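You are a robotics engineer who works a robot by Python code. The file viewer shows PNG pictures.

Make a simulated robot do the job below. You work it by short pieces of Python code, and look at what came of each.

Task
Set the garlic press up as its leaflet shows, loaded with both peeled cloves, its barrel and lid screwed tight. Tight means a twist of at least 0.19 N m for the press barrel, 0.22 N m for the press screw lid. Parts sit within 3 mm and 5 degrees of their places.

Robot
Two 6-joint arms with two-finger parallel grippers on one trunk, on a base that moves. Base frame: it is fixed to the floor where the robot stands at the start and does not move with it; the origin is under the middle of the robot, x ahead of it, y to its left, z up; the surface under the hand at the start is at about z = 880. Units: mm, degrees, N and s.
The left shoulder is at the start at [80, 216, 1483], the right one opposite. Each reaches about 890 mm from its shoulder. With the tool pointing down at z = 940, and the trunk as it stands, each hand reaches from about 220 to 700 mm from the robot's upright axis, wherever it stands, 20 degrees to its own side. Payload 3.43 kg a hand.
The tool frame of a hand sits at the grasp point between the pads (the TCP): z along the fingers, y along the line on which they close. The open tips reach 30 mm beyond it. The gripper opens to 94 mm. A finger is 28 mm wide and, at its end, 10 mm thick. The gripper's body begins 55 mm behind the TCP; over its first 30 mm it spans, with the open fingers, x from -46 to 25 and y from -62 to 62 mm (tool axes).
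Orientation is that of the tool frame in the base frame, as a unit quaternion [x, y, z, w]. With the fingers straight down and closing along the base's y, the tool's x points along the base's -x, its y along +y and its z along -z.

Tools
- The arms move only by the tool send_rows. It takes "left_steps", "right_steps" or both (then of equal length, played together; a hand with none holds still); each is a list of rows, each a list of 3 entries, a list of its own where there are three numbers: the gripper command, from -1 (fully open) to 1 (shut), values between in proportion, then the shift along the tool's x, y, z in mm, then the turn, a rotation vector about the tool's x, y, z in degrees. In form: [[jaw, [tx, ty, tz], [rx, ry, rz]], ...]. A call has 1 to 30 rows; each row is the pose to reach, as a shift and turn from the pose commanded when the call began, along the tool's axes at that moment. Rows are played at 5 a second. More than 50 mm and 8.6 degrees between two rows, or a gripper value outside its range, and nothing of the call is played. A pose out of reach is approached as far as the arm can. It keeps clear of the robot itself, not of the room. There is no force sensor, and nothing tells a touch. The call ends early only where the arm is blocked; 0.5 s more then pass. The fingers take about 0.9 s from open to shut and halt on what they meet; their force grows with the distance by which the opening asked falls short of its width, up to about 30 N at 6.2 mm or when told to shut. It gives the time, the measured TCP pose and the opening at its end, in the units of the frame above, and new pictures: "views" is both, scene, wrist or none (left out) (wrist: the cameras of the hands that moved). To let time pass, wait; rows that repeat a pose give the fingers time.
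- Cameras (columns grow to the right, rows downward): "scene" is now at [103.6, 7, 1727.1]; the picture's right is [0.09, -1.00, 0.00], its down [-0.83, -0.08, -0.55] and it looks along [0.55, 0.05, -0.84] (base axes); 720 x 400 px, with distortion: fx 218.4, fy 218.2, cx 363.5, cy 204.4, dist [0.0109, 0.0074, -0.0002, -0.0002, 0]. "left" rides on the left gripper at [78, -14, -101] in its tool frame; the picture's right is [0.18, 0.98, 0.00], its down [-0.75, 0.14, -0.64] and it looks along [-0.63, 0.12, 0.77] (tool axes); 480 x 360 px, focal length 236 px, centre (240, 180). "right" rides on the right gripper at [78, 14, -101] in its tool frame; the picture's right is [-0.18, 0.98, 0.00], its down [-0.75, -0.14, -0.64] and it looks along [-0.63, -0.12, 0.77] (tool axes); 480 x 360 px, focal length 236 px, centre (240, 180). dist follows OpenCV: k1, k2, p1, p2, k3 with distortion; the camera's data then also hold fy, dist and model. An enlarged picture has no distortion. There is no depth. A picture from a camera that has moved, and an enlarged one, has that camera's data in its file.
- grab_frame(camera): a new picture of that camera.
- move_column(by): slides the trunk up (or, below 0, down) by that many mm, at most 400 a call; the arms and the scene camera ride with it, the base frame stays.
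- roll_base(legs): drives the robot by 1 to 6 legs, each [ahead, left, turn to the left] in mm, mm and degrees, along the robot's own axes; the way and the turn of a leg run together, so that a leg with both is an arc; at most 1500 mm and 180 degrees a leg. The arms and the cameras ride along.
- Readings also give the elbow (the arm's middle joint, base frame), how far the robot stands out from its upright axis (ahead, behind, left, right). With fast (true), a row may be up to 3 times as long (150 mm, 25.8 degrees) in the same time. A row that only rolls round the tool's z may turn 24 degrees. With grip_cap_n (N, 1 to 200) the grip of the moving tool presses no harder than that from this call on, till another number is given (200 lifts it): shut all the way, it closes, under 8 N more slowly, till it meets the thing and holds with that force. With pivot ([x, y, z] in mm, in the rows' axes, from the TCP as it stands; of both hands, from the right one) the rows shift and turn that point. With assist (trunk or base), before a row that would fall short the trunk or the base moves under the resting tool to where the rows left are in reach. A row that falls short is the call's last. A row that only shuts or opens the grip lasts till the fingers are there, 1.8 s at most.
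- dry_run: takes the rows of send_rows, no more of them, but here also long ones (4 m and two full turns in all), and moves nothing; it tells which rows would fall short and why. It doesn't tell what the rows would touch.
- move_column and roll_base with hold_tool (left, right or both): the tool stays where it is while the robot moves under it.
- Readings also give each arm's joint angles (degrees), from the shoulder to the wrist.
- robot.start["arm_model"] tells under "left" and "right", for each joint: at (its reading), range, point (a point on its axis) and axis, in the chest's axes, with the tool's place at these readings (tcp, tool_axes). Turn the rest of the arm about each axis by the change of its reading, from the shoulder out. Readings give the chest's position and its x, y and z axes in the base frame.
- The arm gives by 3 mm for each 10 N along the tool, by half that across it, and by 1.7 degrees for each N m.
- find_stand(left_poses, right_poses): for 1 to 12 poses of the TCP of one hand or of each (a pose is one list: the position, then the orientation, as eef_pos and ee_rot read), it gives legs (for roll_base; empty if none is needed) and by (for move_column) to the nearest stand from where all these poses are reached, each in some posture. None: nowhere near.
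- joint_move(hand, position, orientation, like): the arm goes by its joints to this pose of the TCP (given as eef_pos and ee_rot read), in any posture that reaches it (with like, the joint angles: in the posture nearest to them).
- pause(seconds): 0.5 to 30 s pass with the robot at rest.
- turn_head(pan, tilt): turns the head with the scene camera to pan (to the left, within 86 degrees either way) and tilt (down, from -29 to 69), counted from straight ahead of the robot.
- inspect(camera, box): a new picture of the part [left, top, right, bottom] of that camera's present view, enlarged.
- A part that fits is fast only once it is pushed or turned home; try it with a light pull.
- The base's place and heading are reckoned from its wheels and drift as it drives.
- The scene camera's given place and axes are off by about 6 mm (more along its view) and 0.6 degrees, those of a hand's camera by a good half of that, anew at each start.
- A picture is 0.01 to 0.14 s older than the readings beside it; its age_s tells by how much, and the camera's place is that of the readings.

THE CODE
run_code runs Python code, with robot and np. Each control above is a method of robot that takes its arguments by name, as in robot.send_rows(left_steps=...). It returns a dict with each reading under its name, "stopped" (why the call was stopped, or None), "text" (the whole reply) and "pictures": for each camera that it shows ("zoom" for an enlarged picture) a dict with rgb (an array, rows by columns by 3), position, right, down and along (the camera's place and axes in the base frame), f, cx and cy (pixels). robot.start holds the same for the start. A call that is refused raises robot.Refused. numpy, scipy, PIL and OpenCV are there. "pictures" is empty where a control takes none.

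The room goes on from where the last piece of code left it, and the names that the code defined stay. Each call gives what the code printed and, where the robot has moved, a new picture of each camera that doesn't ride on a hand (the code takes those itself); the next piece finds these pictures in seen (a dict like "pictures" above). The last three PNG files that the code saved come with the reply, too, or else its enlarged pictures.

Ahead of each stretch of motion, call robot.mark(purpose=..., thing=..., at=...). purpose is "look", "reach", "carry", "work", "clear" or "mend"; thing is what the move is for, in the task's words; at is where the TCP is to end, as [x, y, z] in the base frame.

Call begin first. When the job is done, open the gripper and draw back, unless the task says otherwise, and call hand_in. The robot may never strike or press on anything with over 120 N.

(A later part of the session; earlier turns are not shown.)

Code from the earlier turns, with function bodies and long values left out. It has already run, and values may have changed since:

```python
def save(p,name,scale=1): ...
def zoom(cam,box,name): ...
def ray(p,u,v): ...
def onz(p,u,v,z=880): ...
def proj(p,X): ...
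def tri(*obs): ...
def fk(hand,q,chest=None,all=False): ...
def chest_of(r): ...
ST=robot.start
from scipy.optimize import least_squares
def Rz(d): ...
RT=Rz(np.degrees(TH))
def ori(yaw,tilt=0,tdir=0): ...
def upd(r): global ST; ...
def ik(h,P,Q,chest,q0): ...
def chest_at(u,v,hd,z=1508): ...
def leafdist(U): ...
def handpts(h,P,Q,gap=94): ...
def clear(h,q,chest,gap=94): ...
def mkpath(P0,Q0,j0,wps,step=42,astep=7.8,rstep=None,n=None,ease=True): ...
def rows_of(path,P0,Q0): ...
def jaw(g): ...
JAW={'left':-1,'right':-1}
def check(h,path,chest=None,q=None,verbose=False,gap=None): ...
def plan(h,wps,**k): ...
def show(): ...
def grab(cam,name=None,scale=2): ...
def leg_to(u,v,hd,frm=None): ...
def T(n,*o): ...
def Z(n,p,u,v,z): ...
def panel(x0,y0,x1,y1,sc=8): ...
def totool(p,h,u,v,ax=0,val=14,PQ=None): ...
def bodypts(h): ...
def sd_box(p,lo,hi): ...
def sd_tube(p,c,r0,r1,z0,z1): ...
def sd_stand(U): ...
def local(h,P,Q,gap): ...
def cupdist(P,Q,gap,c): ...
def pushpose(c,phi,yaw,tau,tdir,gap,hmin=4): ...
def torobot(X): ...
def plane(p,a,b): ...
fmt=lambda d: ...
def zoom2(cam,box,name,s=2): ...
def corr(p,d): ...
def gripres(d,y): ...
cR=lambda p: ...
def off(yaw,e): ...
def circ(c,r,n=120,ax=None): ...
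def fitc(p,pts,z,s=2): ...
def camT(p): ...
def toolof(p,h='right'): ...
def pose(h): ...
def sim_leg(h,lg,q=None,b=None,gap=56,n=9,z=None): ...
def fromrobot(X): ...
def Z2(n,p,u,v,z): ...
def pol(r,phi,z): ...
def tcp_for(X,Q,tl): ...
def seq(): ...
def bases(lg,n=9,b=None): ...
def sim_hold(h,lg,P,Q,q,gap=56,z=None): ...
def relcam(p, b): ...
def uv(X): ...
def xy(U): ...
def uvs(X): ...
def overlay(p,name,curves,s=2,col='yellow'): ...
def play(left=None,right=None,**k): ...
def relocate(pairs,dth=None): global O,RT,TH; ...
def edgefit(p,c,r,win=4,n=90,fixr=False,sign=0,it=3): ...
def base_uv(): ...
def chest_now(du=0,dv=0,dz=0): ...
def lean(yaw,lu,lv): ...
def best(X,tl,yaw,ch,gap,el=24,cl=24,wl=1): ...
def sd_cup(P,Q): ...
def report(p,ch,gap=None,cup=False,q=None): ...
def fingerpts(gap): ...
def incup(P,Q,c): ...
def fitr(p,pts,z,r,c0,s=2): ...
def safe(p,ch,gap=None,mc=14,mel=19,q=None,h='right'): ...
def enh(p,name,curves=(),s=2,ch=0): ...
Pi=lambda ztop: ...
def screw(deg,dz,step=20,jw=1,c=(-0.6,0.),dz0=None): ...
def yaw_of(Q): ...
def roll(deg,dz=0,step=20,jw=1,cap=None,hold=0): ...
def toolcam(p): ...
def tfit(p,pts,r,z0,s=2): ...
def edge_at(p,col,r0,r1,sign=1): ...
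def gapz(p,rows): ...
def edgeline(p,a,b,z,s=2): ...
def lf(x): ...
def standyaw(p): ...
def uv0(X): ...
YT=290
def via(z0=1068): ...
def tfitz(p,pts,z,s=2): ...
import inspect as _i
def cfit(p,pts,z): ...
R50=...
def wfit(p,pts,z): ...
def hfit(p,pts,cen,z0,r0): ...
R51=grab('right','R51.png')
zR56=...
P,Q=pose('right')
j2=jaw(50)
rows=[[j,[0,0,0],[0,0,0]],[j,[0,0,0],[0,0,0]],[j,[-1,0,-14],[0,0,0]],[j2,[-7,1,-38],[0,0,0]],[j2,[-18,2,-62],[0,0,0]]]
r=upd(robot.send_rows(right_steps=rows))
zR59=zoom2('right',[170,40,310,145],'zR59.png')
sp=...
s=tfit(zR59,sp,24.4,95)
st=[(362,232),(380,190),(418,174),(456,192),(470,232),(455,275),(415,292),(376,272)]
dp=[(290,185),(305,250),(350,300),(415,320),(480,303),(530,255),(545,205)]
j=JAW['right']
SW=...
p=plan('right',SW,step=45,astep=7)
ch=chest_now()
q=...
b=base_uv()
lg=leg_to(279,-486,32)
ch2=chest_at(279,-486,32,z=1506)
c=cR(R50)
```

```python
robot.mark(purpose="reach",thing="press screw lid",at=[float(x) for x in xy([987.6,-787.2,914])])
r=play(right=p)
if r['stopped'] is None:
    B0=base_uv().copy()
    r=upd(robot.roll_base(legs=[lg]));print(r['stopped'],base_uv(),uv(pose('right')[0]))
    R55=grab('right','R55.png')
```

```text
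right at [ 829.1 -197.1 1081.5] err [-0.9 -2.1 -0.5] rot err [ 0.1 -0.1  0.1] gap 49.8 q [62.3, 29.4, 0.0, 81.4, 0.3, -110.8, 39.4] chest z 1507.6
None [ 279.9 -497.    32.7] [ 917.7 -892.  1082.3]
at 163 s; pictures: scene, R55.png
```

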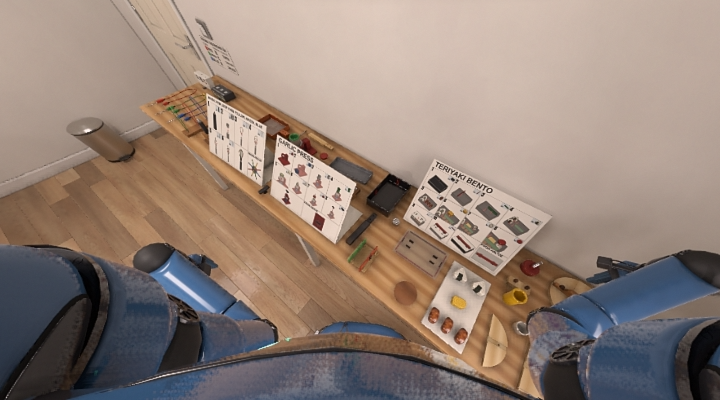

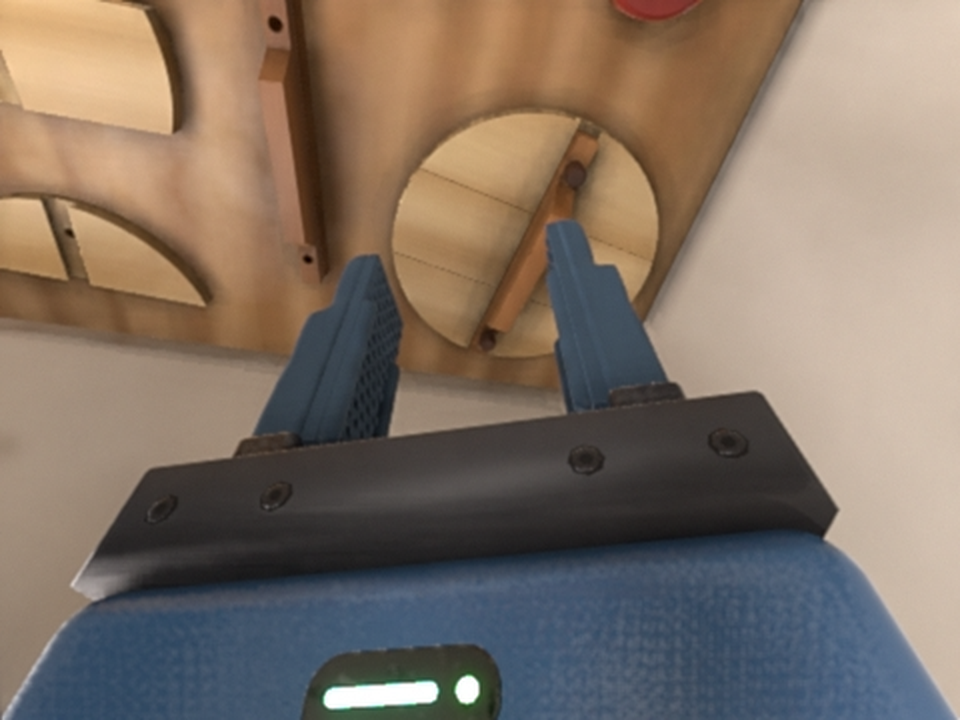

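```python
c=cR(R55)
print('wall',[uv(onz(c,u/2,v/2,878)) for u,v in [(803,0),(645,320)]],'right',[uv(onz(c,u/2,v/2,878)) for u,v in [(0,317),(550,388)]])
print('peg',uv(onz(c,575/2,174/2,905)),'hole',uv(onz(c,275/2,23/2,890)))
c0=cR(R50);print('hole before',uv(onz(c0,350/2,228/2,890)), uv(onz(cR(R51),295/2,209/2,890)))
zS30=zoom2('scene',[460,195,580,285],'zS30.png')
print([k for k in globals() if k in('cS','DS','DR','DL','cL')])
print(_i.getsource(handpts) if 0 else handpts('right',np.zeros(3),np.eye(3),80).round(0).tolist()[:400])
```

```text
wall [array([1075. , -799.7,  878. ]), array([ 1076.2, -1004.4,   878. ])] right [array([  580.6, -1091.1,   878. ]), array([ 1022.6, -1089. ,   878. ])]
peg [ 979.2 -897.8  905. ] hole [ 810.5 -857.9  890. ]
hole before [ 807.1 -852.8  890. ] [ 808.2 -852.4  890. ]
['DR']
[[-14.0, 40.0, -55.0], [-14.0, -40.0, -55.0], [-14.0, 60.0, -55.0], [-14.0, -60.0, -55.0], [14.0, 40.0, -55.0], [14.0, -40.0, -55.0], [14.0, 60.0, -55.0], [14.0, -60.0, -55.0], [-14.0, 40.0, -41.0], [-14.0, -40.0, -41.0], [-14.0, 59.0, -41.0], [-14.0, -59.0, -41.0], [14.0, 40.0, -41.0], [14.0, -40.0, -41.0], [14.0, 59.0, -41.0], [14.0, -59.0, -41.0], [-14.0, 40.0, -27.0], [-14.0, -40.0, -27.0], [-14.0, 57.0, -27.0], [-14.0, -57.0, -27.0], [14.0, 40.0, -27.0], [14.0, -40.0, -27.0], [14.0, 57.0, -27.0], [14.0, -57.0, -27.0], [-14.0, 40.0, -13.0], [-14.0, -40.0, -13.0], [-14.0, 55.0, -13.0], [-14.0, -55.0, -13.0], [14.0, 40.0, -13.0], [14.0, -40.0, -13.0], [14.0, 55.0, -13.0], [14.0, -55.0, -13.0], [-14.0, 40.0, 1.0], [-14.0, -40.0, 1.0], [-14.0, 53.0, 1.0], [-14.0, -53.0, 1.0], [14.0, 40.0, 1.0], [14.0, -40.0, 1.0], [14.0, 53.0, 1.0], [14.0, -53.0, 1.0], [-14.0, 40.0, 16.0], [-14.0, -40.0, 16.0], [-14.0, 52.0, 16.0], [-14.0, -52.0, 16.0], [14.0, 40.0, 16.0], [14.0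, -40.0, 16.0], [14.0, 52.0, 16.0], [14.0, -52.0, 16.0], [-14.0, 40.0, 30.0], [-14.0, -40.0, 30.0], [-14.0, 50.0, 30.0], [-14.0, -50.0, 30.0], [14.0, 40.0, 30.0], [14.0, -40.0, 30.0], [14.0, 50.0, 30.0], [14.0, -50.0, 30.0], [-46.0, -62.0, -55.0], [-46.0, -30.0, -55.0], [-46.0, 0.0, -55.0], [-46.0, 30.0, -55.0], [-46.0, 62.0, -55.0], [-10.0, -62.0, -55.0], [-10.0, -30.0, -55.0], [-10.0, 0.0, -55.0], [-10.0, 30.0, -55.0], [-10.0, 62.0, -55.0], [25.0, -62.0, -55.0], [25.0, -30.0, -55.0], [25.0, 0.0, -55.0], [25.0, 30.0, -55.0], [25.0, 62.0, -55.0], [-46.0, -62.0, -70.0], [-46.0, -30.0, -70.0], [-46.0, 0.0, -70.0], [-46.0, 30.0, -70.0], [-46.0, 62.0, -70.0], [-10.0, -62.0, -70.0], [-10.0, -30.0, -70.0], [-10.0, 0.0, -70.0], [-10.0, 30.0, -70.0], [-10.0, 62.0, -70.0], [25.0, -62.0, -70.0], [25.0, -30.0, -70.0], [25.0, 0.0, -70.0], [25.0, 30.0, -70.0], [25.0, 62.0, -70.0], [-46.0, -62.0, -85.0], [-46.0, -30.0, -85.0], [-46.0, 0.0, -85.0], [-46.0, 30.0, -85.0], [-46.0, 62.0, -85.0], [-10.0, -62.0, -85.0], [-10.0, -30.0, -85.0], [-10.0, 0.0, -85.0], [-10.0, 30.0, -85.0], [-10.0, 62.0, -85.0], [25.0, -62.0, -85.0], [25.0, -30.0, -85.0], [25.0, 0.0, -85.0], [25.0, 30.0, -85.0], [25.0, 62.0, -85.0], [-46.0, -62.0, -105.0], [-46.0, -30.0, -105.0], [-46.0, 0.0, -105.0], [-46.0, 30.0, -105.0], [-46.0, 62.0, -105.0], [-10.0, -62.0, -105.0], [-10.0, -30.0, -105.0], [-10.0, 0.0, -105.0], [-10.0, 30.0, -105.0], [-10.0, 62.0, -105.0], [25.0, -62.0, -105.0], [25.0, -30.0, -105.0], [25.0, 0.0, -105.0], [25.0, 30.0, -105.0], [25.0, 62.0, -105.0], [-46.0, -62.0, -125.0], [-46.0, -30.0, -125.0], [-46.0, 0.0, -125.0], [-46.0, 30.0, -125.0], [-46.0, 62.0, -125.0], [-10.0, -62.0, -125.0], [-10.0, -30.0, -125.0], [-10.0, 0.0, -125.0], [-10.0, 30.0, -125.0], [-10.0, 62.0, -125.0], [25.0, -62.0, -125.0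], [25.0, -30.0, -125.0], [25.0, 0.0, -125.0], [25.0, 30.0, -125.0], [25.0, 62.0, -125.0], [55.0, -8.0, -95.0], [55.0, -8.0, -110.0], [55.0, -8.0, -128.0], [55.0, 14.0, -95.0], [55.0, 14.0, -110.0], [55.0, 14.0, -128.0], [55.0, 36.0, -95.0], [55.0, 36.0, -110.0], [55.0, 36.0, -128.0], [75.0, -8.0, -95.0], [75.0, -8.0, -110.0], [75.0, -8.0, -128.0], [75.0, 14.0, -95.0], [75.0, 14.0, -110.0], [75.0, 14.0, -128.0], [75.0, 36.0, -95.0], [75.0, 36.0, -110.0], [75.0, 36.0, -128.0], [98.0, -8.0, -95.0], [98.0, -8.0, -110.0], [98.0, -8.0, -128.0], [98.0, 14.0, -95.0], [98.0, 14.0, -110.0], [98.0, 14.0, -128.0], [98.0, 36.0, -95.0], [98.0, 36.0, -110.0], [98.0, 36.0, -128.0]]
at 163 s; pictures: zS30.png
```

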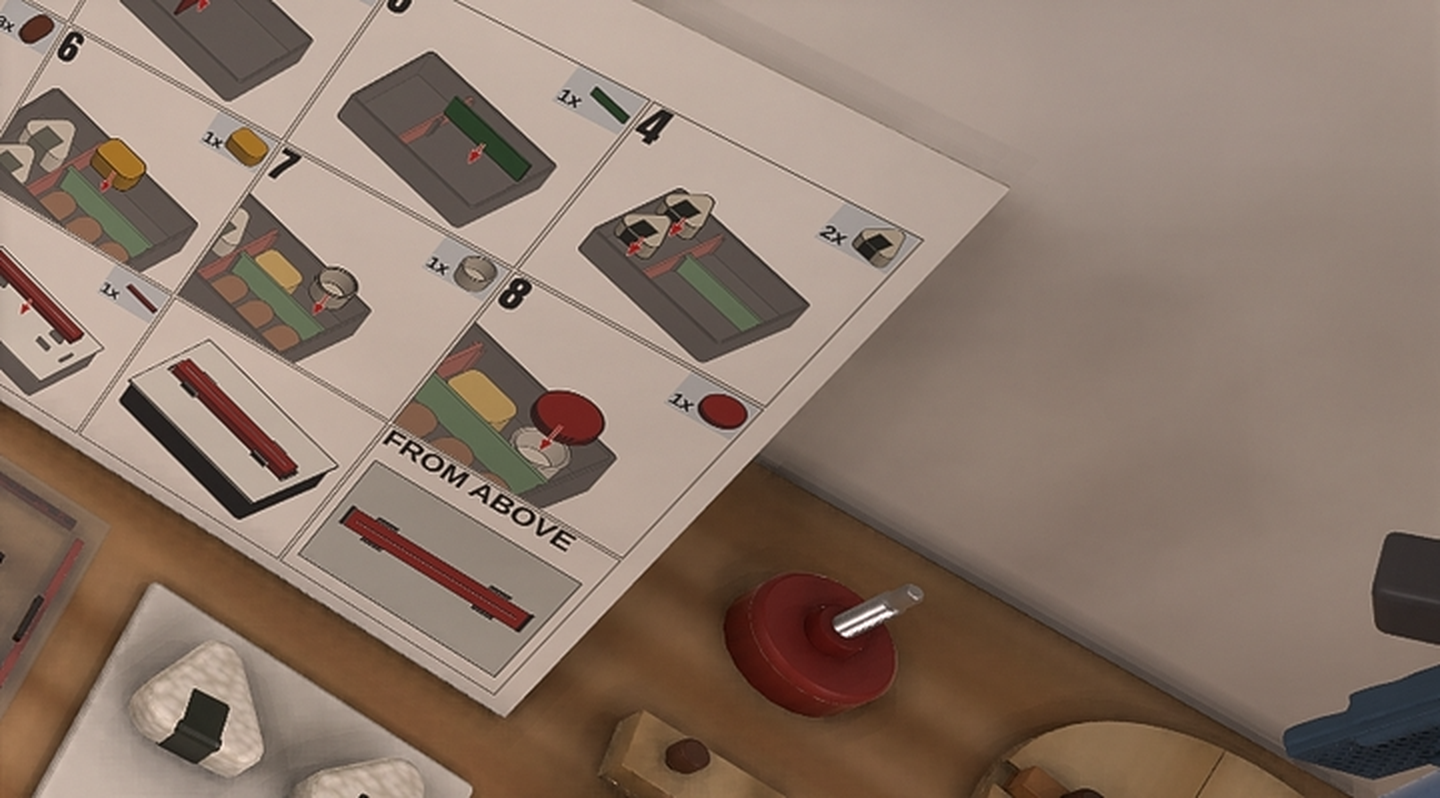

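```python
for n,(u,v,z) in dict(bot=(505,715,881),top=(1009,186,1150),lid=(828,634,903),wall=(1000,598,878)).items():
    print(n,uv(onz(zS30,u/2,v/2,z)))
LID=np.array([990.0,-792.5])
def gaps(P,Q,gap,vl=-700,uw=1075):
    H=np.array([uv(x) for x in handpts('right',P,Q,gap)])
    # leaflet plane: u=882 at z=881 .. 1035 at 1150 ; v>vl
    a=np.array([882,881.]);b=np.array([1035,1150.]);d=(b-a)/np.linalg.norm(b-a)
    t=np.clip((H[:,[0,2]]-a)@d,0,np.linalg.norm(b-a));e=H[:,[0,2]]-(a+t[:,None]*d)
    behind=(e@np.array([d[1],-d[0]])>0)
    dl=np.where(behind,0,np.linalg.norm(e,axis=1));dv=np.maximum(vl-H[:,1],0)
    return np.hypot(dl,dv).min().round(1),(uw-H[:,0].max()).round(1),(H[:,1].min()+1090).round(1)
for yw in (0,15,30,45,60,75,90):
    print(yw,[gaps(xy([*LID,z]),ori(yw),82) for z in (914,1000)])
```

```text
bot [ 866.1 -693.9  881. ]
top [1007.  -689.6 1150. ]
lid [ 975.8 -787.2  903. ]
wall [1059.7 -855.   878. ]
0 [(np.float64(30.5), np.float64(39.0), np.float64(235.5)), (np.float64(30.5), np.float64(39.0), np.float64(235.5))]
15 [(np.float64(20.7), np.float64(24.5), np.float64(231.1)), (np.float64(20.7), np.float64(24.5), np.float64(231.1))]
30 [(np.float64(15.8), np.float64(14.2), np.float64(231.3)), (np.float64(15.8), np.float64(14.2), np.float64(231.3))]
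45 [(np.float64(16.1), np.float64(8.6), np.float64(222.5)), (np.float64(16.3), np.float64(8.6), np.float64(222.5))]
60 [(np.float64(21.7), np.float64(8.3), np.float64(208.6)), (np.float64(28.7), np.float64(8.3), np.float64(208.6))]
75 [(np.float64(32.0), np.float64(13.2), np.float64(200.8)), (np.float64(40.9), np.float64(13.2), np.float64(200.8))]
90 [(np.float64(46.5), np.float64(23.0), np.float64(199.5)), (np.float64(46.5), np.float64(23.0), np.float64(199.5))]
at 163 s; pictures: none, as the robot has not moved
```

```python
print([uv(onz(cR(R55),u/2,v/2,888)) for u,v in [(470,122),(520,111),(570,116),(620,143)]])
j=jaw(78)
p=plan('right',[(xy([962,-822,1048]),ori(340),j),(xy([989,-793,1008]),ori(360),j)],step=35,astep=8)
print(len(p),np.min([gaps(P_,Q_,78) for P_,Q_,_ in p],axis=0))
q=np.array(ST['right_joint angles']);ch=chest_now()
for P_,Q_,_ in p+[(xy([990,-792.5,914]),ori(0),j)]:
    q,e=ik('right',P_,Q_,ch,q);print(uv(P_),q,round(e,1))
```

```text
[array([ 915.3, -885.6,  888. ]), array([ 942.1, -874.9,  888. ]), array([ 970.8, -872.2,  888. ]), array([1004.3, -880.7,  888. ])]
10 [ 31.   40.  136.1]
[ 920.5 -885.9 1082. ] [  61.4   29.4    0.    81.5    0.1 -110.8   35.9] 0.0
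[ 926.2 -874.7 1079.5] [  60.    29.3    0.    81.3    0.1 -110.5   29.4] 0.0
[ 932.8 -863.4 1075.1] [  58.6   29.2    0.    80.5    0.1 -109.7   22.9] 0.0
[ 940.2 -852.1 1069. ] [  57.1   29.3    0.    79.3    0.1 -108.5   16.4] 0.0
[ 948.1 -840.7 1061.7] [  55.6   29.5    0.    77.5    0.1 -107.1    9.9] 0.0
[ 956.5 -829.3 1053.5] [  54.1   29.9    0.    75.4    0.  -105.4    3.5] 0.0
[ 965.3 -817.8 1044.2] [  52.6   30.4    0.    72.9    0.  -103.3   -3. ] 0.0
[ 975.7 -806.3 1029.3] [  51.1   31.3    0.    68.8    0.  -100.1   -9.4] 0.0
[ 984.9 -797.  1014.6] [ 49.9  32.4   0.   64.3   0.  -96.7 -14.5] 0.0
[ 989. -793. 1008.] [ 49.3  32.9   0.   62.2   0.  -95.1 -16.8] 0.0
[ 990.  -792.5  914. ] [ 49.3  38.5   0.   34.8   0.  -73.4 -16.7] 0.0
at 163 s; pictures: none, as the robot has not moved
```

```python
r=play(right=p)
zR60=zoom2('right',[170,50,310,155],'zR60.png')
R56=grab('right','R56.png')
```

```text
right at [ 988.9 -793.1 1008.3] err [-0.1 -0.1  0.3] rot err [-0.1 -0.2  0.1] gap 78.3 q [49.3, 32.7, 0.0, 62.6, 0.1, -95.1, -17.0] chest z 1506.5
at 165 s; pictures: scene, zR60.png, R56.png
```

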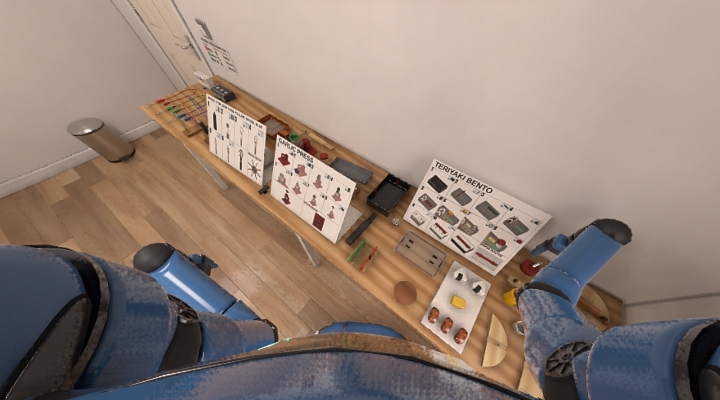

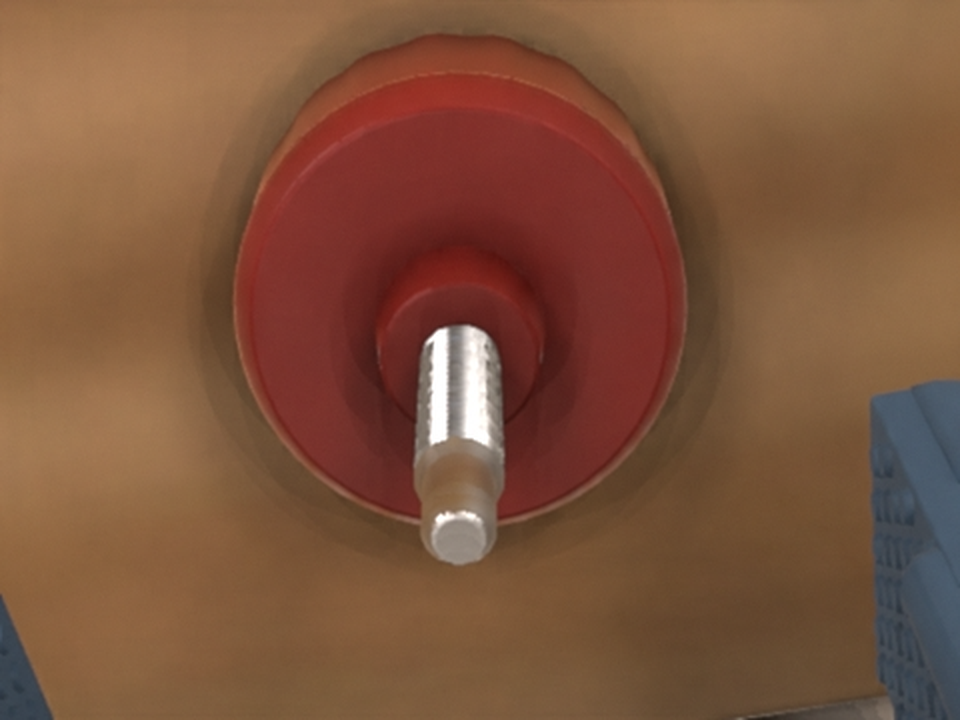

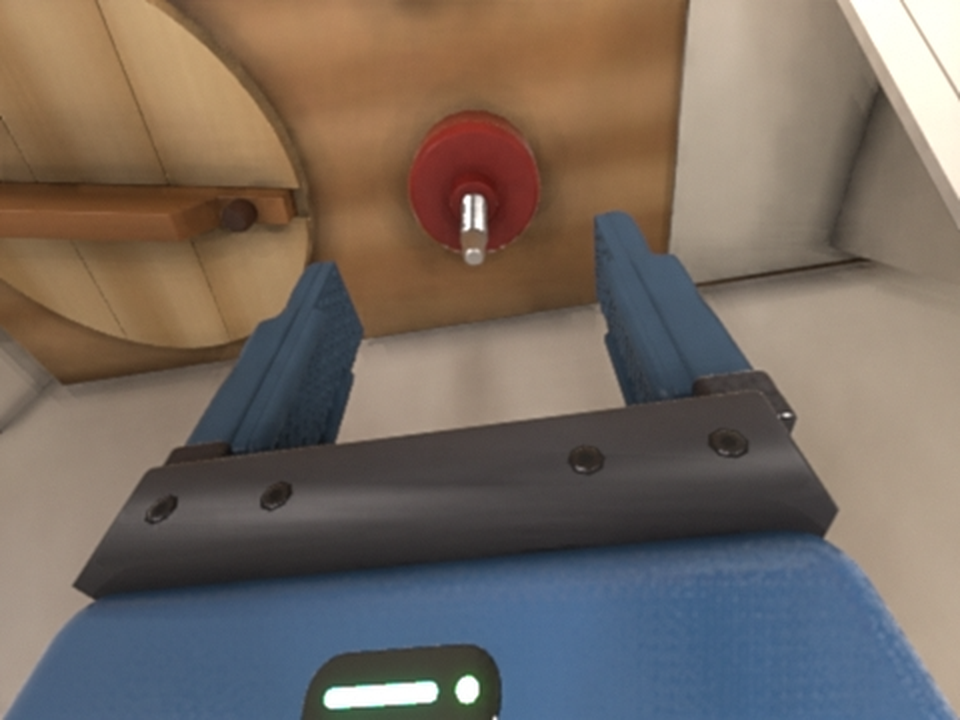

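```python
lt=[(253,310),(272,215),(335,145),(400,114),(455,106),(530,118),(600,162),(650,230),(670,310),(655,385),(600,465),(505,516),(415,516),(330,472),(272,395)]
ls=[(233,305),(255,205),(300,138),(370,90),(450,72),(540,86),(620,138),(668,215),(687,305),(670,390),(610,474),(505,524),(415,524),(320,475),(255,390)]
print(tfit(zR60,lt,27.2,105),tfit(zR60,ls,30,108))
for z in (103,105.5,108): print(z,cfit(zR60,lt,z),cfit(zR60,ls,z+3),'tip',cfit(zR60,[(433,540),(445,522),(460,518),(478,524),(486,541),(475,558),(458,562),(440,555)],z-57.5))
print(wfit(zR60,lt,902.6))
c=cR(R56);print('wall',[uv(onz(c,u/2,v/2,878)) for u,v in [(365,340),(595,304)]],'foot',[uv(onz(c,u/2,v/2,880)) for u,v in [(688,0),(670,250)]])
```

```text
[ -3.8   0.2 108.9   0.4] [ -3.7   0.4 111.9   0.4]
103 [-1.6  0.7 26.4  0.4] [-1.5  0.8 29.2  0.4] tip [-0.9  0.9  2.5  0.1]
105.5 [-2.5  0.5 26.8  0.4] [-2.5  0.6 29.5  0.4] tip [-2.2  0.7  2.6  0.1]
108 [-3.4  0.3 27.1  0.4] [-3.4  0.4 29.9  0.4] tip [-3.5  0.4  2.6  0.1]
[ 991.8 -792.9   26.8    0.4]
wall [array([1077.5, -877.5,  878. ]), array([1076.1, -737.1,  878. ])] foot [array([ 939.5, -699.2,  880. ]), array([1047.2, -697.5,  880. ])]
at 165 s; pictures: none, as the robot has not moved
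```

```python
j=JAW['right']
rows=[[j,[-1.5,.6,22],[0,0,0]],[j,[-2.7,1,52],[0,0,0]],[j,[-2.9,1.1,78],[0,0,0]],[j,[-2.9,1.1,90],[0,0,0]],[j,[-2.9,1.1,93.5],[0,0,0]]]
r=upd(robot.send_rows(right_steps=rows))
P,Q=pose('right');print(uv(P),RT.T@Q[:,2]*57.3,r['right_finger_gap'],r['stopped'],r['right_joint angles'])
zR61=zoom2('right',[140,85,330,228],'zR61.png')
```

```text
[ 993.8 -792.9  915.5] [  0.2  -0.2 -57.3] 78.3 None [49.1, 38.7, 0.0, 34.6, 0.1, -73.2, -16.8]
at 167 s; pictures: scene, zR61.png
```

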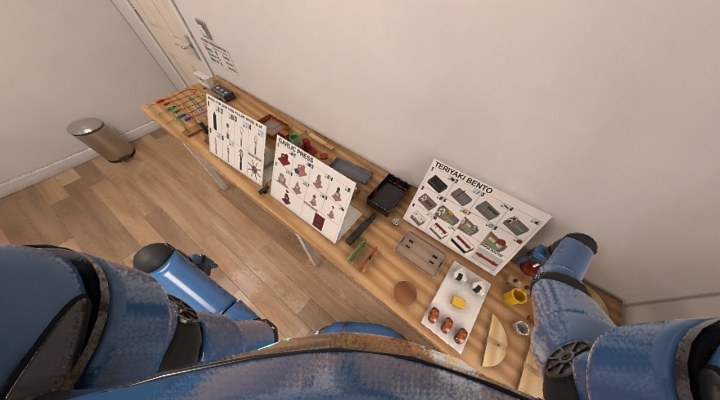

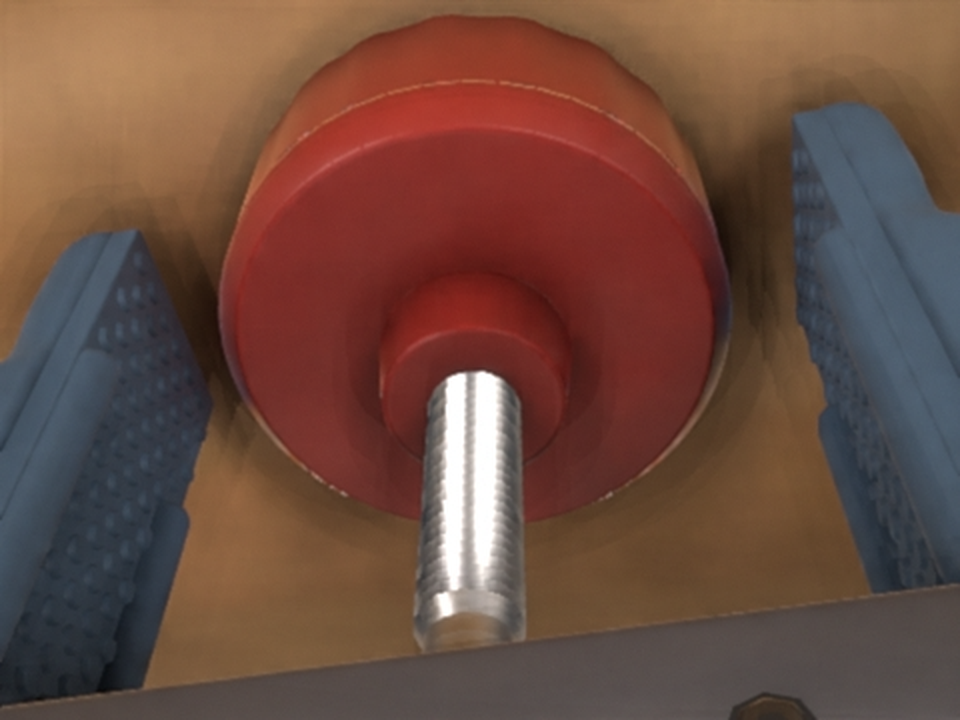

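```python
lt=[(237,325),(255,245),(310,178),(385,138),(465,127),(550,136),(630,178),(690,245),(714,320),(695,405),(635,478),(530,520),(420,518),(330,484),(262,415)]
ls=[(219,310),(245,205),(305,137),(380,96),(470,81),(560,94),(640,135),(705,210),(731,305),(715,380),(240,395)]
print(tfit(zR61,lt,26.9,13),tfit(zR61,ls,29.6,16))
for z in (11,13,15): print(z,cfit(zR61,lt,z),cfit(zR61,ls,z+3),'boss',cfit(zR61,[(384,400),(400,362),(440,335),(480,329),(530,342),(560,375),(567,405),(550,440),(400,440)],z-10))
```

```text
[ 0.3 -0.4 12.3  0.3] [ 0.5 -0.5 16.1  0.3]
11 [ 1.2 -0.2 26.6  0.3] [ 1.8 -0.2 29.1  0.3] boss [ 1.1 -0.1  9.6  0.2]
13 [-0.1 -0.5 27.1  0.3] [ 0.6 -0.5 29.6  0.4] boss [-0.3 -0.4  9.7  0.2]
15 [-1.4 -0.8 27.5  0.3] [-0.7 -0.7 30.1  0.4] boss [-1.8 -0.7  9.9  0.2]
at 167 s; pictures: none, as the robot has not moved
```

```python
r=upd(robot.send_rows(right_steps=[[1,[0.2,0.1,0],[0,0,0]]],grip_cap_n=200));JAW['right']=1
P,Q=pose('right');Pu=uv(P);print(Pu,r['right_finger_gap'],r['stopped'])
zR62=zoom2('right',[140,85,330,228],'zR62.png')
p=plan('right',[(xy([Pu[0]-3,Pu[1]-1,965]),ori(0),1),(xy([955,-835,1035]),ori(30),1),(xy([915,-892,1082]),ori(75),1)],step=38,astep=8)
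print(len(p),np.min([gaps(P_,Q_,60) for P_,Q_,_ in p],axis=0))
q=np.array(ST['right_joint angles']);ch=chest_now()
for P_,Q_,_ in p:
    q,e=ik('right',P_,Q_,ch,q)
print(q,e)
lg=leg_to(*B0);sim_leg('right',lg,q=q,gap=60,n=8)
```

```text
[ 993.6 -793.   915.9] 58.3 None
12 [ 30.8  36.1 101.3]
[  62.3   28.7    0.    82.5   -0.  -111.2 -104.7] 1.0347170245985413e-08
  base [ 279.9 -497.    32.7] tcp [ 912.3 -890.4 1081.9] [301.  225.8 195.4 180. ] umax 984
  base [ 267.3 -396.4   32.5] tcp [ 898.5 -791.6 1081.9] [307.9 173.5 123.4  89.4] umax 970
  base [ 255.1 -295.7   32.4] tcp [ 885.  -692.8 1081.9] [319.3 151.2  92.4  29.8] umax 957
  base [ 243.1 -194.9   32.2] tcp [ 871.8 -594.  1081.9] [307.  160.  103.2  39.6] umax 944
  base [231.4 -94.2  32. ] tcp [ 859.  -495.1 1081.9] [225.7 169.5 114.4  50.8] umax 931
  base [220.    6.6  31.8] tcp [ 846.4 -396.2 1081.9] [160.8 166.7 125.4  61.7] umax 919
  base [208.9 107.4  31.7] tcp [ 834.1 -297.2 1081.9] [130.3  96.4 136.1  72.4] umax 906
  base [198.1 208.3  31.5] tcp [ 822.1 -198.2 1081.9] [137.9  59.3  83.5  40.7] umax 894
at 168 s; pictures: scene, zR62.png
```

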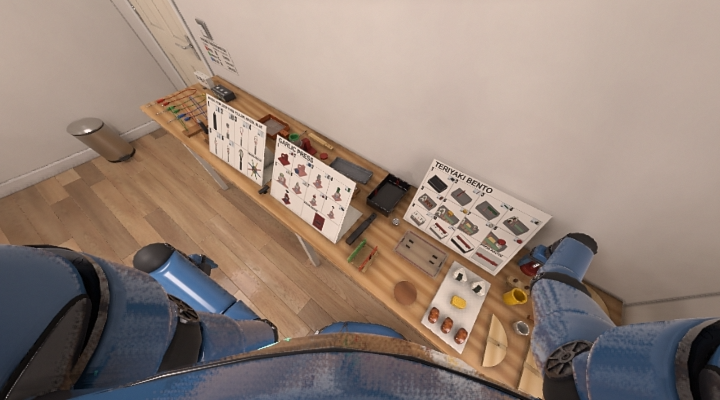

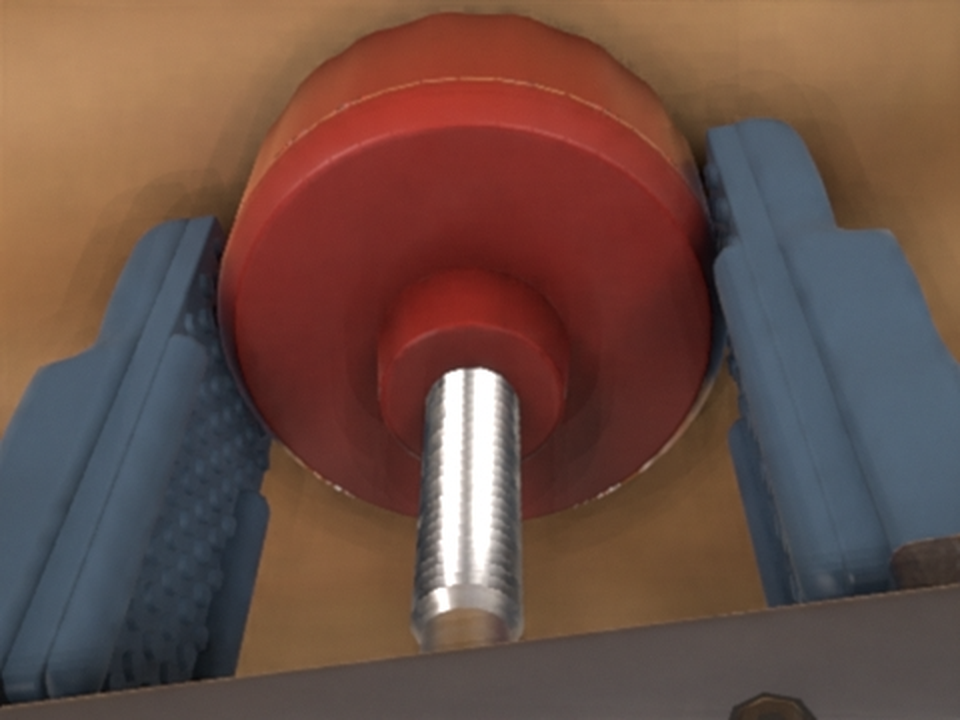

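```python
robot.mark(purpose="carry",thing="press screw lid",at=[float(x) for x in xy([873.3,402,1028])])
r=play(right=p)
zR63=zoom2('right',[140,85,330,228],'zR63.png')
if r['stopped'] is None and r['right_finger_gap']>55:
    lg=leg_to(*B0)
    r=upd(robot.roll_base(legs=[lg]));print(r['stopped'],base_uv(),uv(pose('right')[0]),r['right_finger_gap'])
```

```text
right at [ 913.4 -890.2 1081.3] err [-1.6  1.8 -0.7] rot err [ 0.2  0.1 -0.1] gap 58.3 q [62.4, 28.8, 0.0, 82.3, 0.2, -111.3, -104.7] chest z 1506.5
None [197.6 203.3  31.3] [ 820.8 -204.2 1080.1] 58.3
at 175 s; pictures: scene, zR63.png
```

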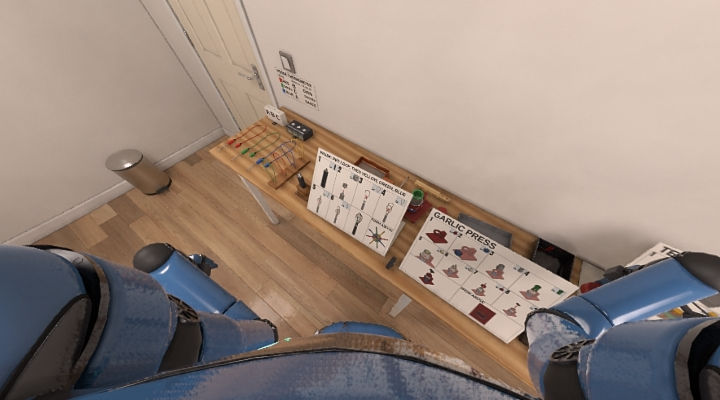

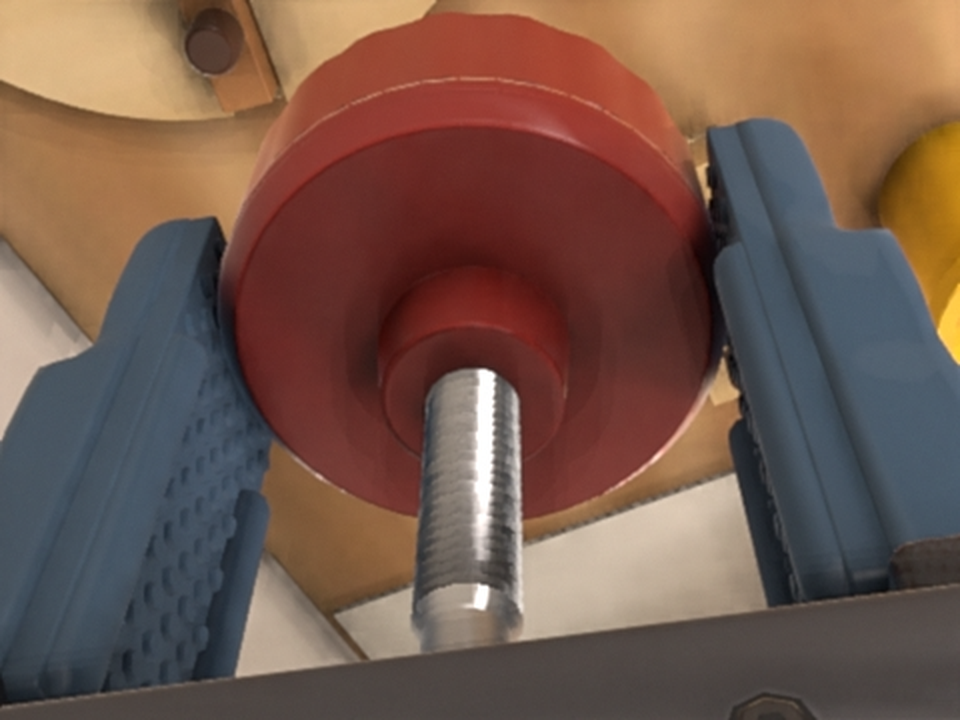

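```python
wps=[(xy([875,-115,1092]),ori(95),1),(xy([912,90,1100]),ori(140),1),(xy([895,290,1104]),ori(183),1),(xy([880,378,1100]),ori(197),1),(xy([873.3,402,1085]),ori(200),1)]
p=plan('right',wps,step=45,astep=8.3)
if safe(p,chest_now(),60):
    r=play(right=p)
    zR64=zoom2('right',[160,20,320,140],'zR64.png')
    R57=grab('right','R57.png')
```

```text
rows 18 ok True err 0.0 min elbow 54.1 clear [102.4  44.8  84.8  43.3] j5 -113..-99 j7 -165..-107 j1 -3..60
right at [ 872.8  404.  1084.3] err [-0.5  2.  -0.7] rot err [-0.3  0.2 -0.3] gap 58.3 q [-3.3, 45.4, 0.0, 53.4, -0.3, -98.9, -165.1] chest z 1506.8
at 179 s; pictures: scene, zR64.png, R57.png
```

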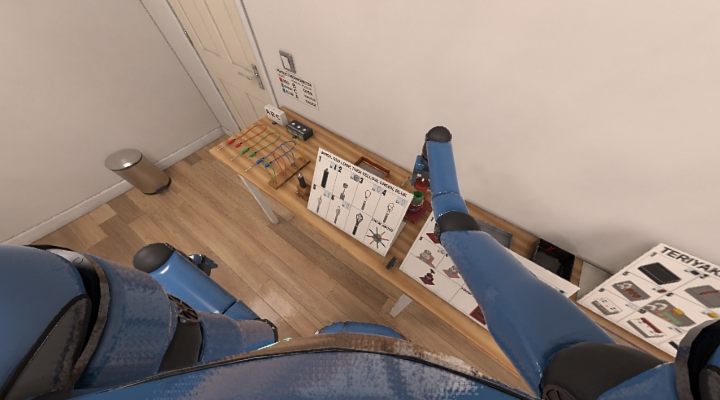

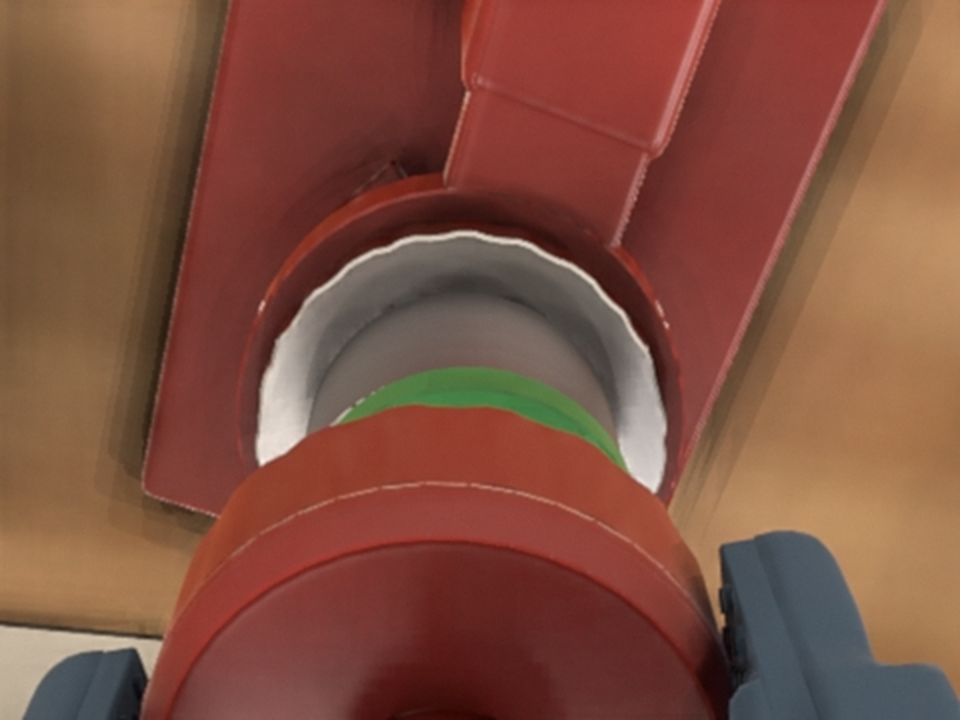

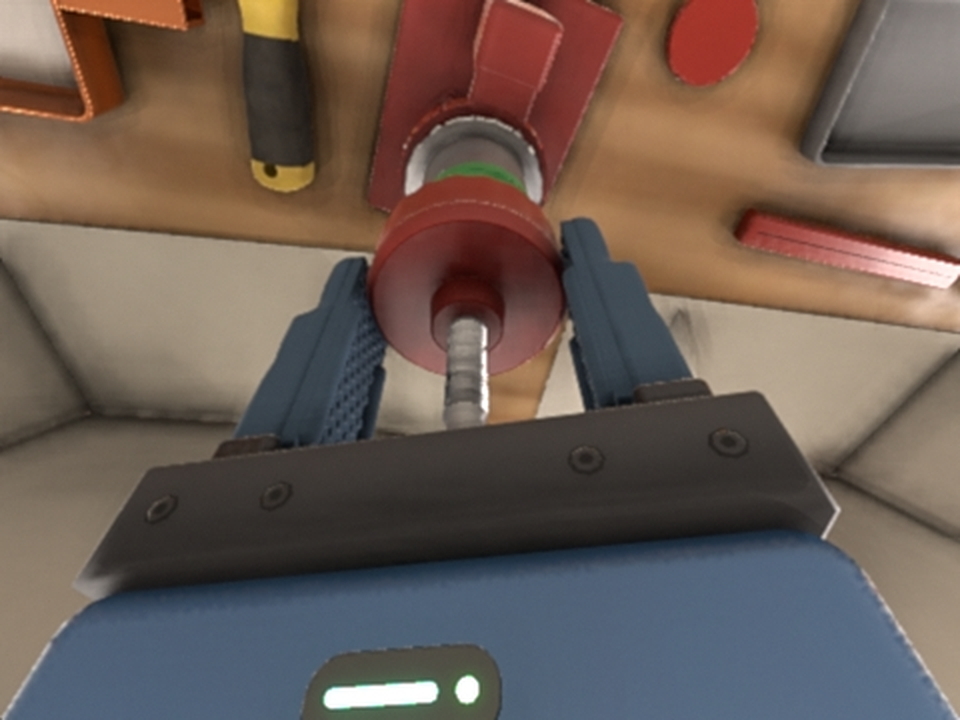

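```python
def zr(p,pts,cen,z0,r0):
    q=toolcam(p)
    def f(x):
        X=np.array([onz(q,u/2,v/2,x[0])[:2] for u,v in pts]);return np.linalg.norm(X-cen,axis=1)-x[1]
    k=least_squares(f,[z0,r0]);return np.r_[k.x,np.abs(k.fun).max()]
fl56=[(222,240),(228,180),(245,132),(278,80),(320,45),(375,15),(440,1),(500,5),(555,18),(605,50),(650,100),(685,165),(696,230),(690,300),(228,290)]
print('flange',zr(zR56,fl56,np.array([-6.1,1.0]),125,33),[cfit(zR56,fl56,z) for z in (120,125,130)])
bt56=[(265,310),(285,255),(330,200),(390,165),(460,153),(520,163),(580,190)]
print('barrel top',zr(zR56,bt56,np.array([-6.1,1.0]),88,25),[cfit(zR56,bt56,z) for z in (86,88,90)])
fl64=[(256,455),(259,395),(275,342),(305,297),(350,262),(400,238),(462,229),(520,240),(570,262),(620,305),(652,362),(667,425),(664,475)]
for z in (118,122,126,130): print(z,cfit(zR64,fl64,z))
sb=[(345,415),(390,383),(430,370),(465,366),(505,370),(540,381),(575,402),(600,425),(625,465)]
for z in (84,87,90): print(z,cfit(zR64,sb,z))
print(tfit(zR64,[(385,408),(410,397),(440,390),(480,389),(540,405),(590,435)],24.4,81))
lb=[(190,565),(232,493),(270,460),(315,432),(365,417),(415,405),(500,407),(545,426),(590,442),(625,470),(660,500),(690,550)]
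print('lid bottom',[cfit(zR64,lb,z) for z in (36,38)])
ls=[(160,645),(200,585),(260,532),(340,497),(440,482),(530,497),(610,530),(670,577),(715,635)]
print('lid shoulder',tfit(zR64,ls,29.6,16))
zR65=zoom2('right',[205,65,275,118],'zR65.png')
```

```text
flange [126.7  33.3   1.6] [array([-3.3,  0.2, 32.2,  0.3]), array([-5.1, -0.2, 32.9,  0.3]), array([-6.8, -0.6, 33.6,  0.3])]
barrel top [89.1 25.8  0.5] [array([-3.2,  0.6, 23.9,  0.1]), array([-4. ,  0.5, 24.2,  0.1]), array([-4.8,  0.3, 24.4,  0.1])]
118 [-5.  -0.3 31.9  0.2]
122 [-6.5 -0.6 32.5  0.2]
126 [-8.  -0.9 33.1  0.2]
130 [-9.4 -1.2 33.6  0.2]
84 [-4.7  0.9 23.4  0. ]
87 [-6.   0.6 23.8  0. ]
90 [-7.3  0.4 24.2  0. ]
[-7.8  0.2 81.8  0.1]
lid bottom [array([ 1.4, -0.4, 29. ,  0.3]), array([ 0.3, -0.7, 29.4,  0.3])]
lid shoulder [ 0.1 -0.8 18.5  0.1]
at 179 s; pictures: zR65.png
```

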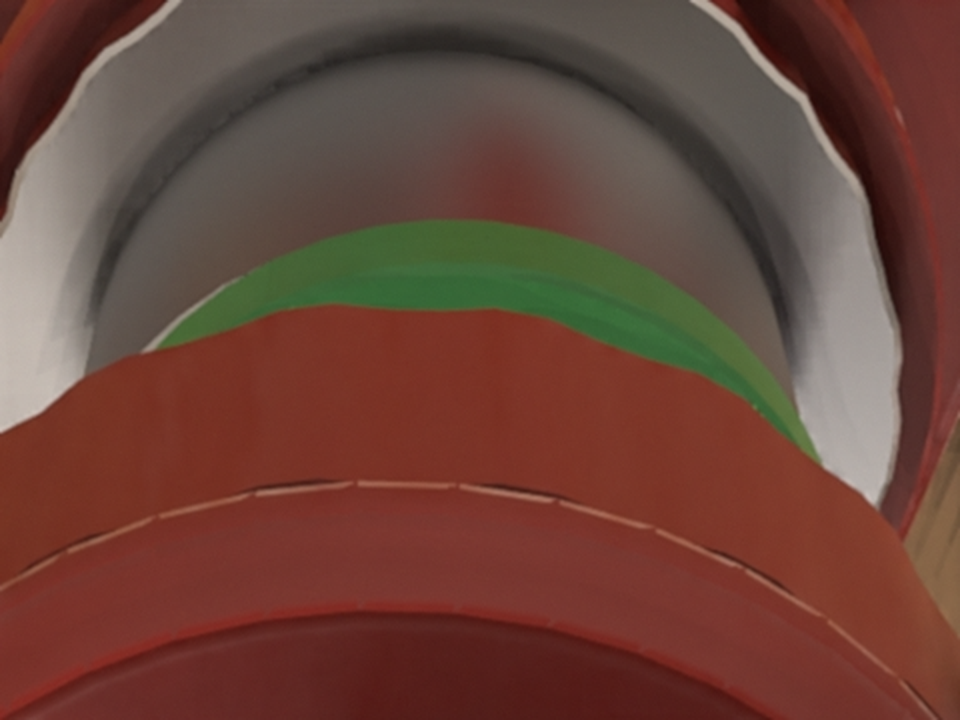

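```python
rows=[[1,[-4,.3,11],[0,0,0]],[1,[-7.4,.6,25],[0,0,0]],[1,[-8.1,.6,35],[0,0,0]]]
r=upd(robot.send_rows(right_steps=rows))
P,Q=pose('right');print(uv(P),RT.T@Q[:,2]*57.3,r['right_finger_gap'],r['stopped'],r['right_joint angles'])
zR66=zoom2('right',[175,45,305,143],'zR66.png')
zS31=zoom2('scene',[390,165,450,215],'zS31.png')
```

```text
[ 865.3  400.7 1048. ] [ -0.1  -0.3 -57.3] 58.3 None [-3.4, 43.2, 0.0, 51.1, -0.3, -94.5, -164.8]
at 180 s; pictures: scene, zR66.png, zS31.png
```

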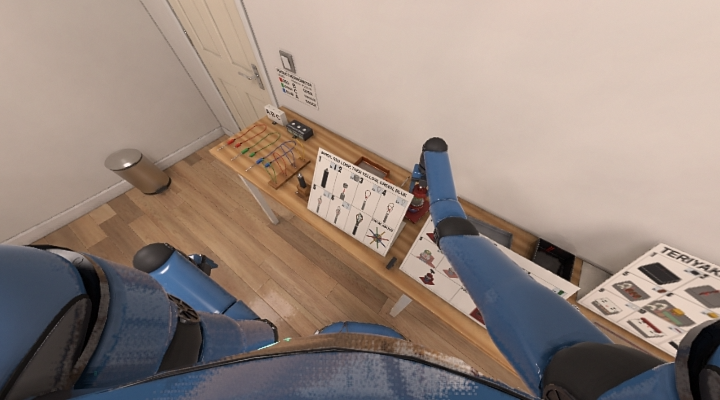

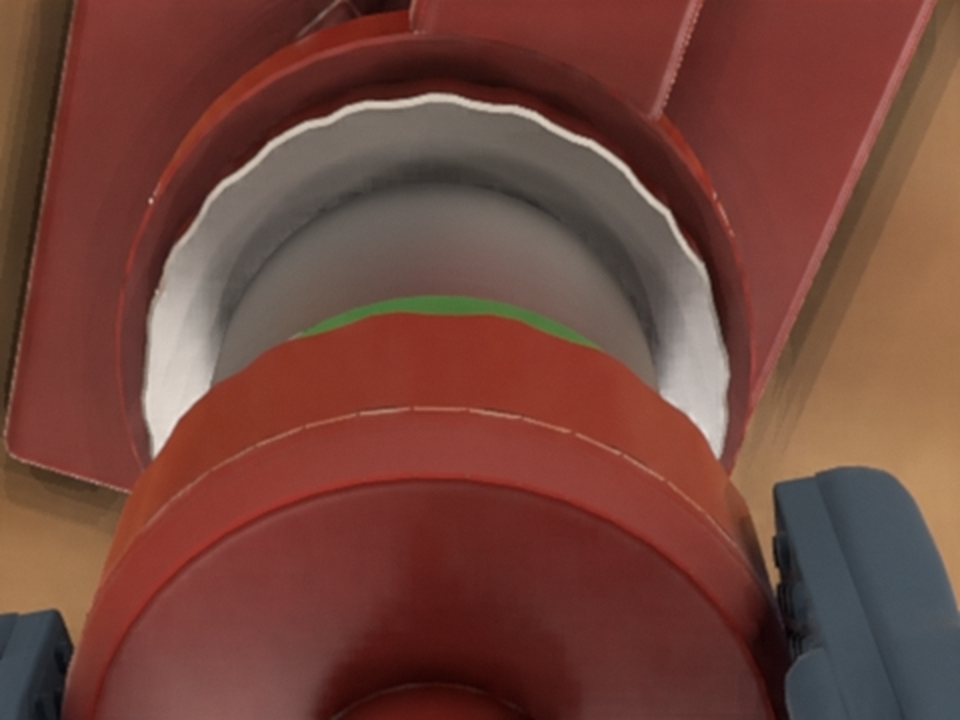

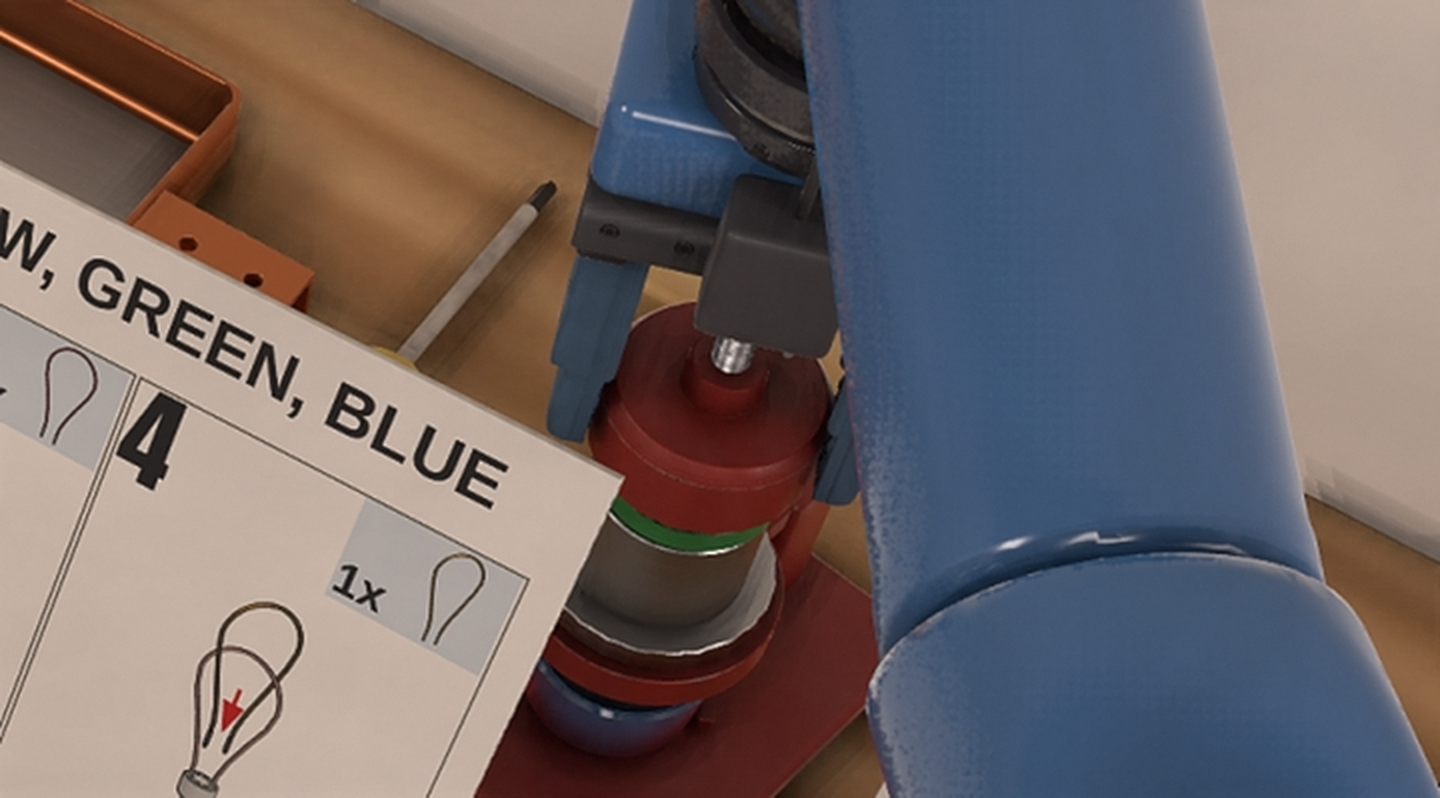

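```python
fl=[(151,455),(143,400),(147,330),(165,265),(205,203),(262,150),(335,112),(400,98),(445,93),(525,108),(600,148),(665,205),(708,275),(727,350),(729,410),(723,455)]
print(tfit(zR66,fl,33.0,91),[cfit(zR66,fl,z) for z in (88,91,94)])
jb=[(225,340),(250,280),(300,228),(360,195),(430,182),(500,190),(570,225),(625,285),(650,345)]
print('junction',[cfit(zR66,jb,z) for z in (86,89,92)])
sb=[(300,336),(340,314),(390,300),(440,295),(500,302),(550,319),(598,346)]
print('sleeve low',tfit(zR66,sb,24.4,53),[cfit(zR66,sb,z) for z in (50,53)])
lb=[(130,510),(160,450),(215,385),(275,347),(325,331),(385,313),(445,315),(495,313),(550,334),(605,352),(665,400),(700,430),(735,485)]
print('lid bottom',[cfit(zR66,lb,z) for z in (36,38)])
lt=[(105,700),(150,600),(230,530),(330,488),(430,476),(530,488),(630,535),(710,605),(765,700)]
print('lid top',tfit(zR66,lt,26.9,12))
```

```text
[ 0.5 -1.4 90.9  0.2] [array([ 1.6, -1.2, 32.5,  0.2]), array([ 0.4, -1.4, 33. ,  0.2]), array([-0.7, -1.7, 33.5,  0.2])]
junction [array([ 2.4, -0.8, 24.1,  0.1]), array([ 1.3, -1.1, 24.5,  0.1]), array([ 0.1, -1.4, 24.9,  0.1])]
sleeve low [ 0.6 -0.3 56.1  0.1] [array([ 3.5,  0.4, 23.4,  0.1]), array([ 2.1,  0. , 23.9,  0.1])]
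lid bottom [array([ 1.8, -0.2, 28.5,  0.3]), array([ 0.8, -0.4, 28.9,  0.3])]
lid top [-1.2 -1.  16.   0.2]
at 180 s; pictures: none, as the robot has not moved
```

```python
rows=[[1,[0.2,-.3,z],[0,0,0]] for z in (5,10,15,19,23,26)]
r=upd(robot.send_rows(right_steps=rows))
P,Q=pose('right');print(uv(P),RT.T@Q[:,2]*57.3,r['right_finger_gap'],r['stopped'],r['right_joint angles'])
zR67=zoom2('right',[175,45,305,143],'zR67.png')
zS32=zoom2('scene',[400,180,440,215],'zS32.png')
```

```text
[ 866.6  402.5 1027.9] [ -0.2  -0.2 -57.3] 58.3 None [-3.3, 44.2, 0.0, 45.2, -0.1, -89.7, -165.0]
at 182 s; pictures: scene, zR67.png, zS32.png
```

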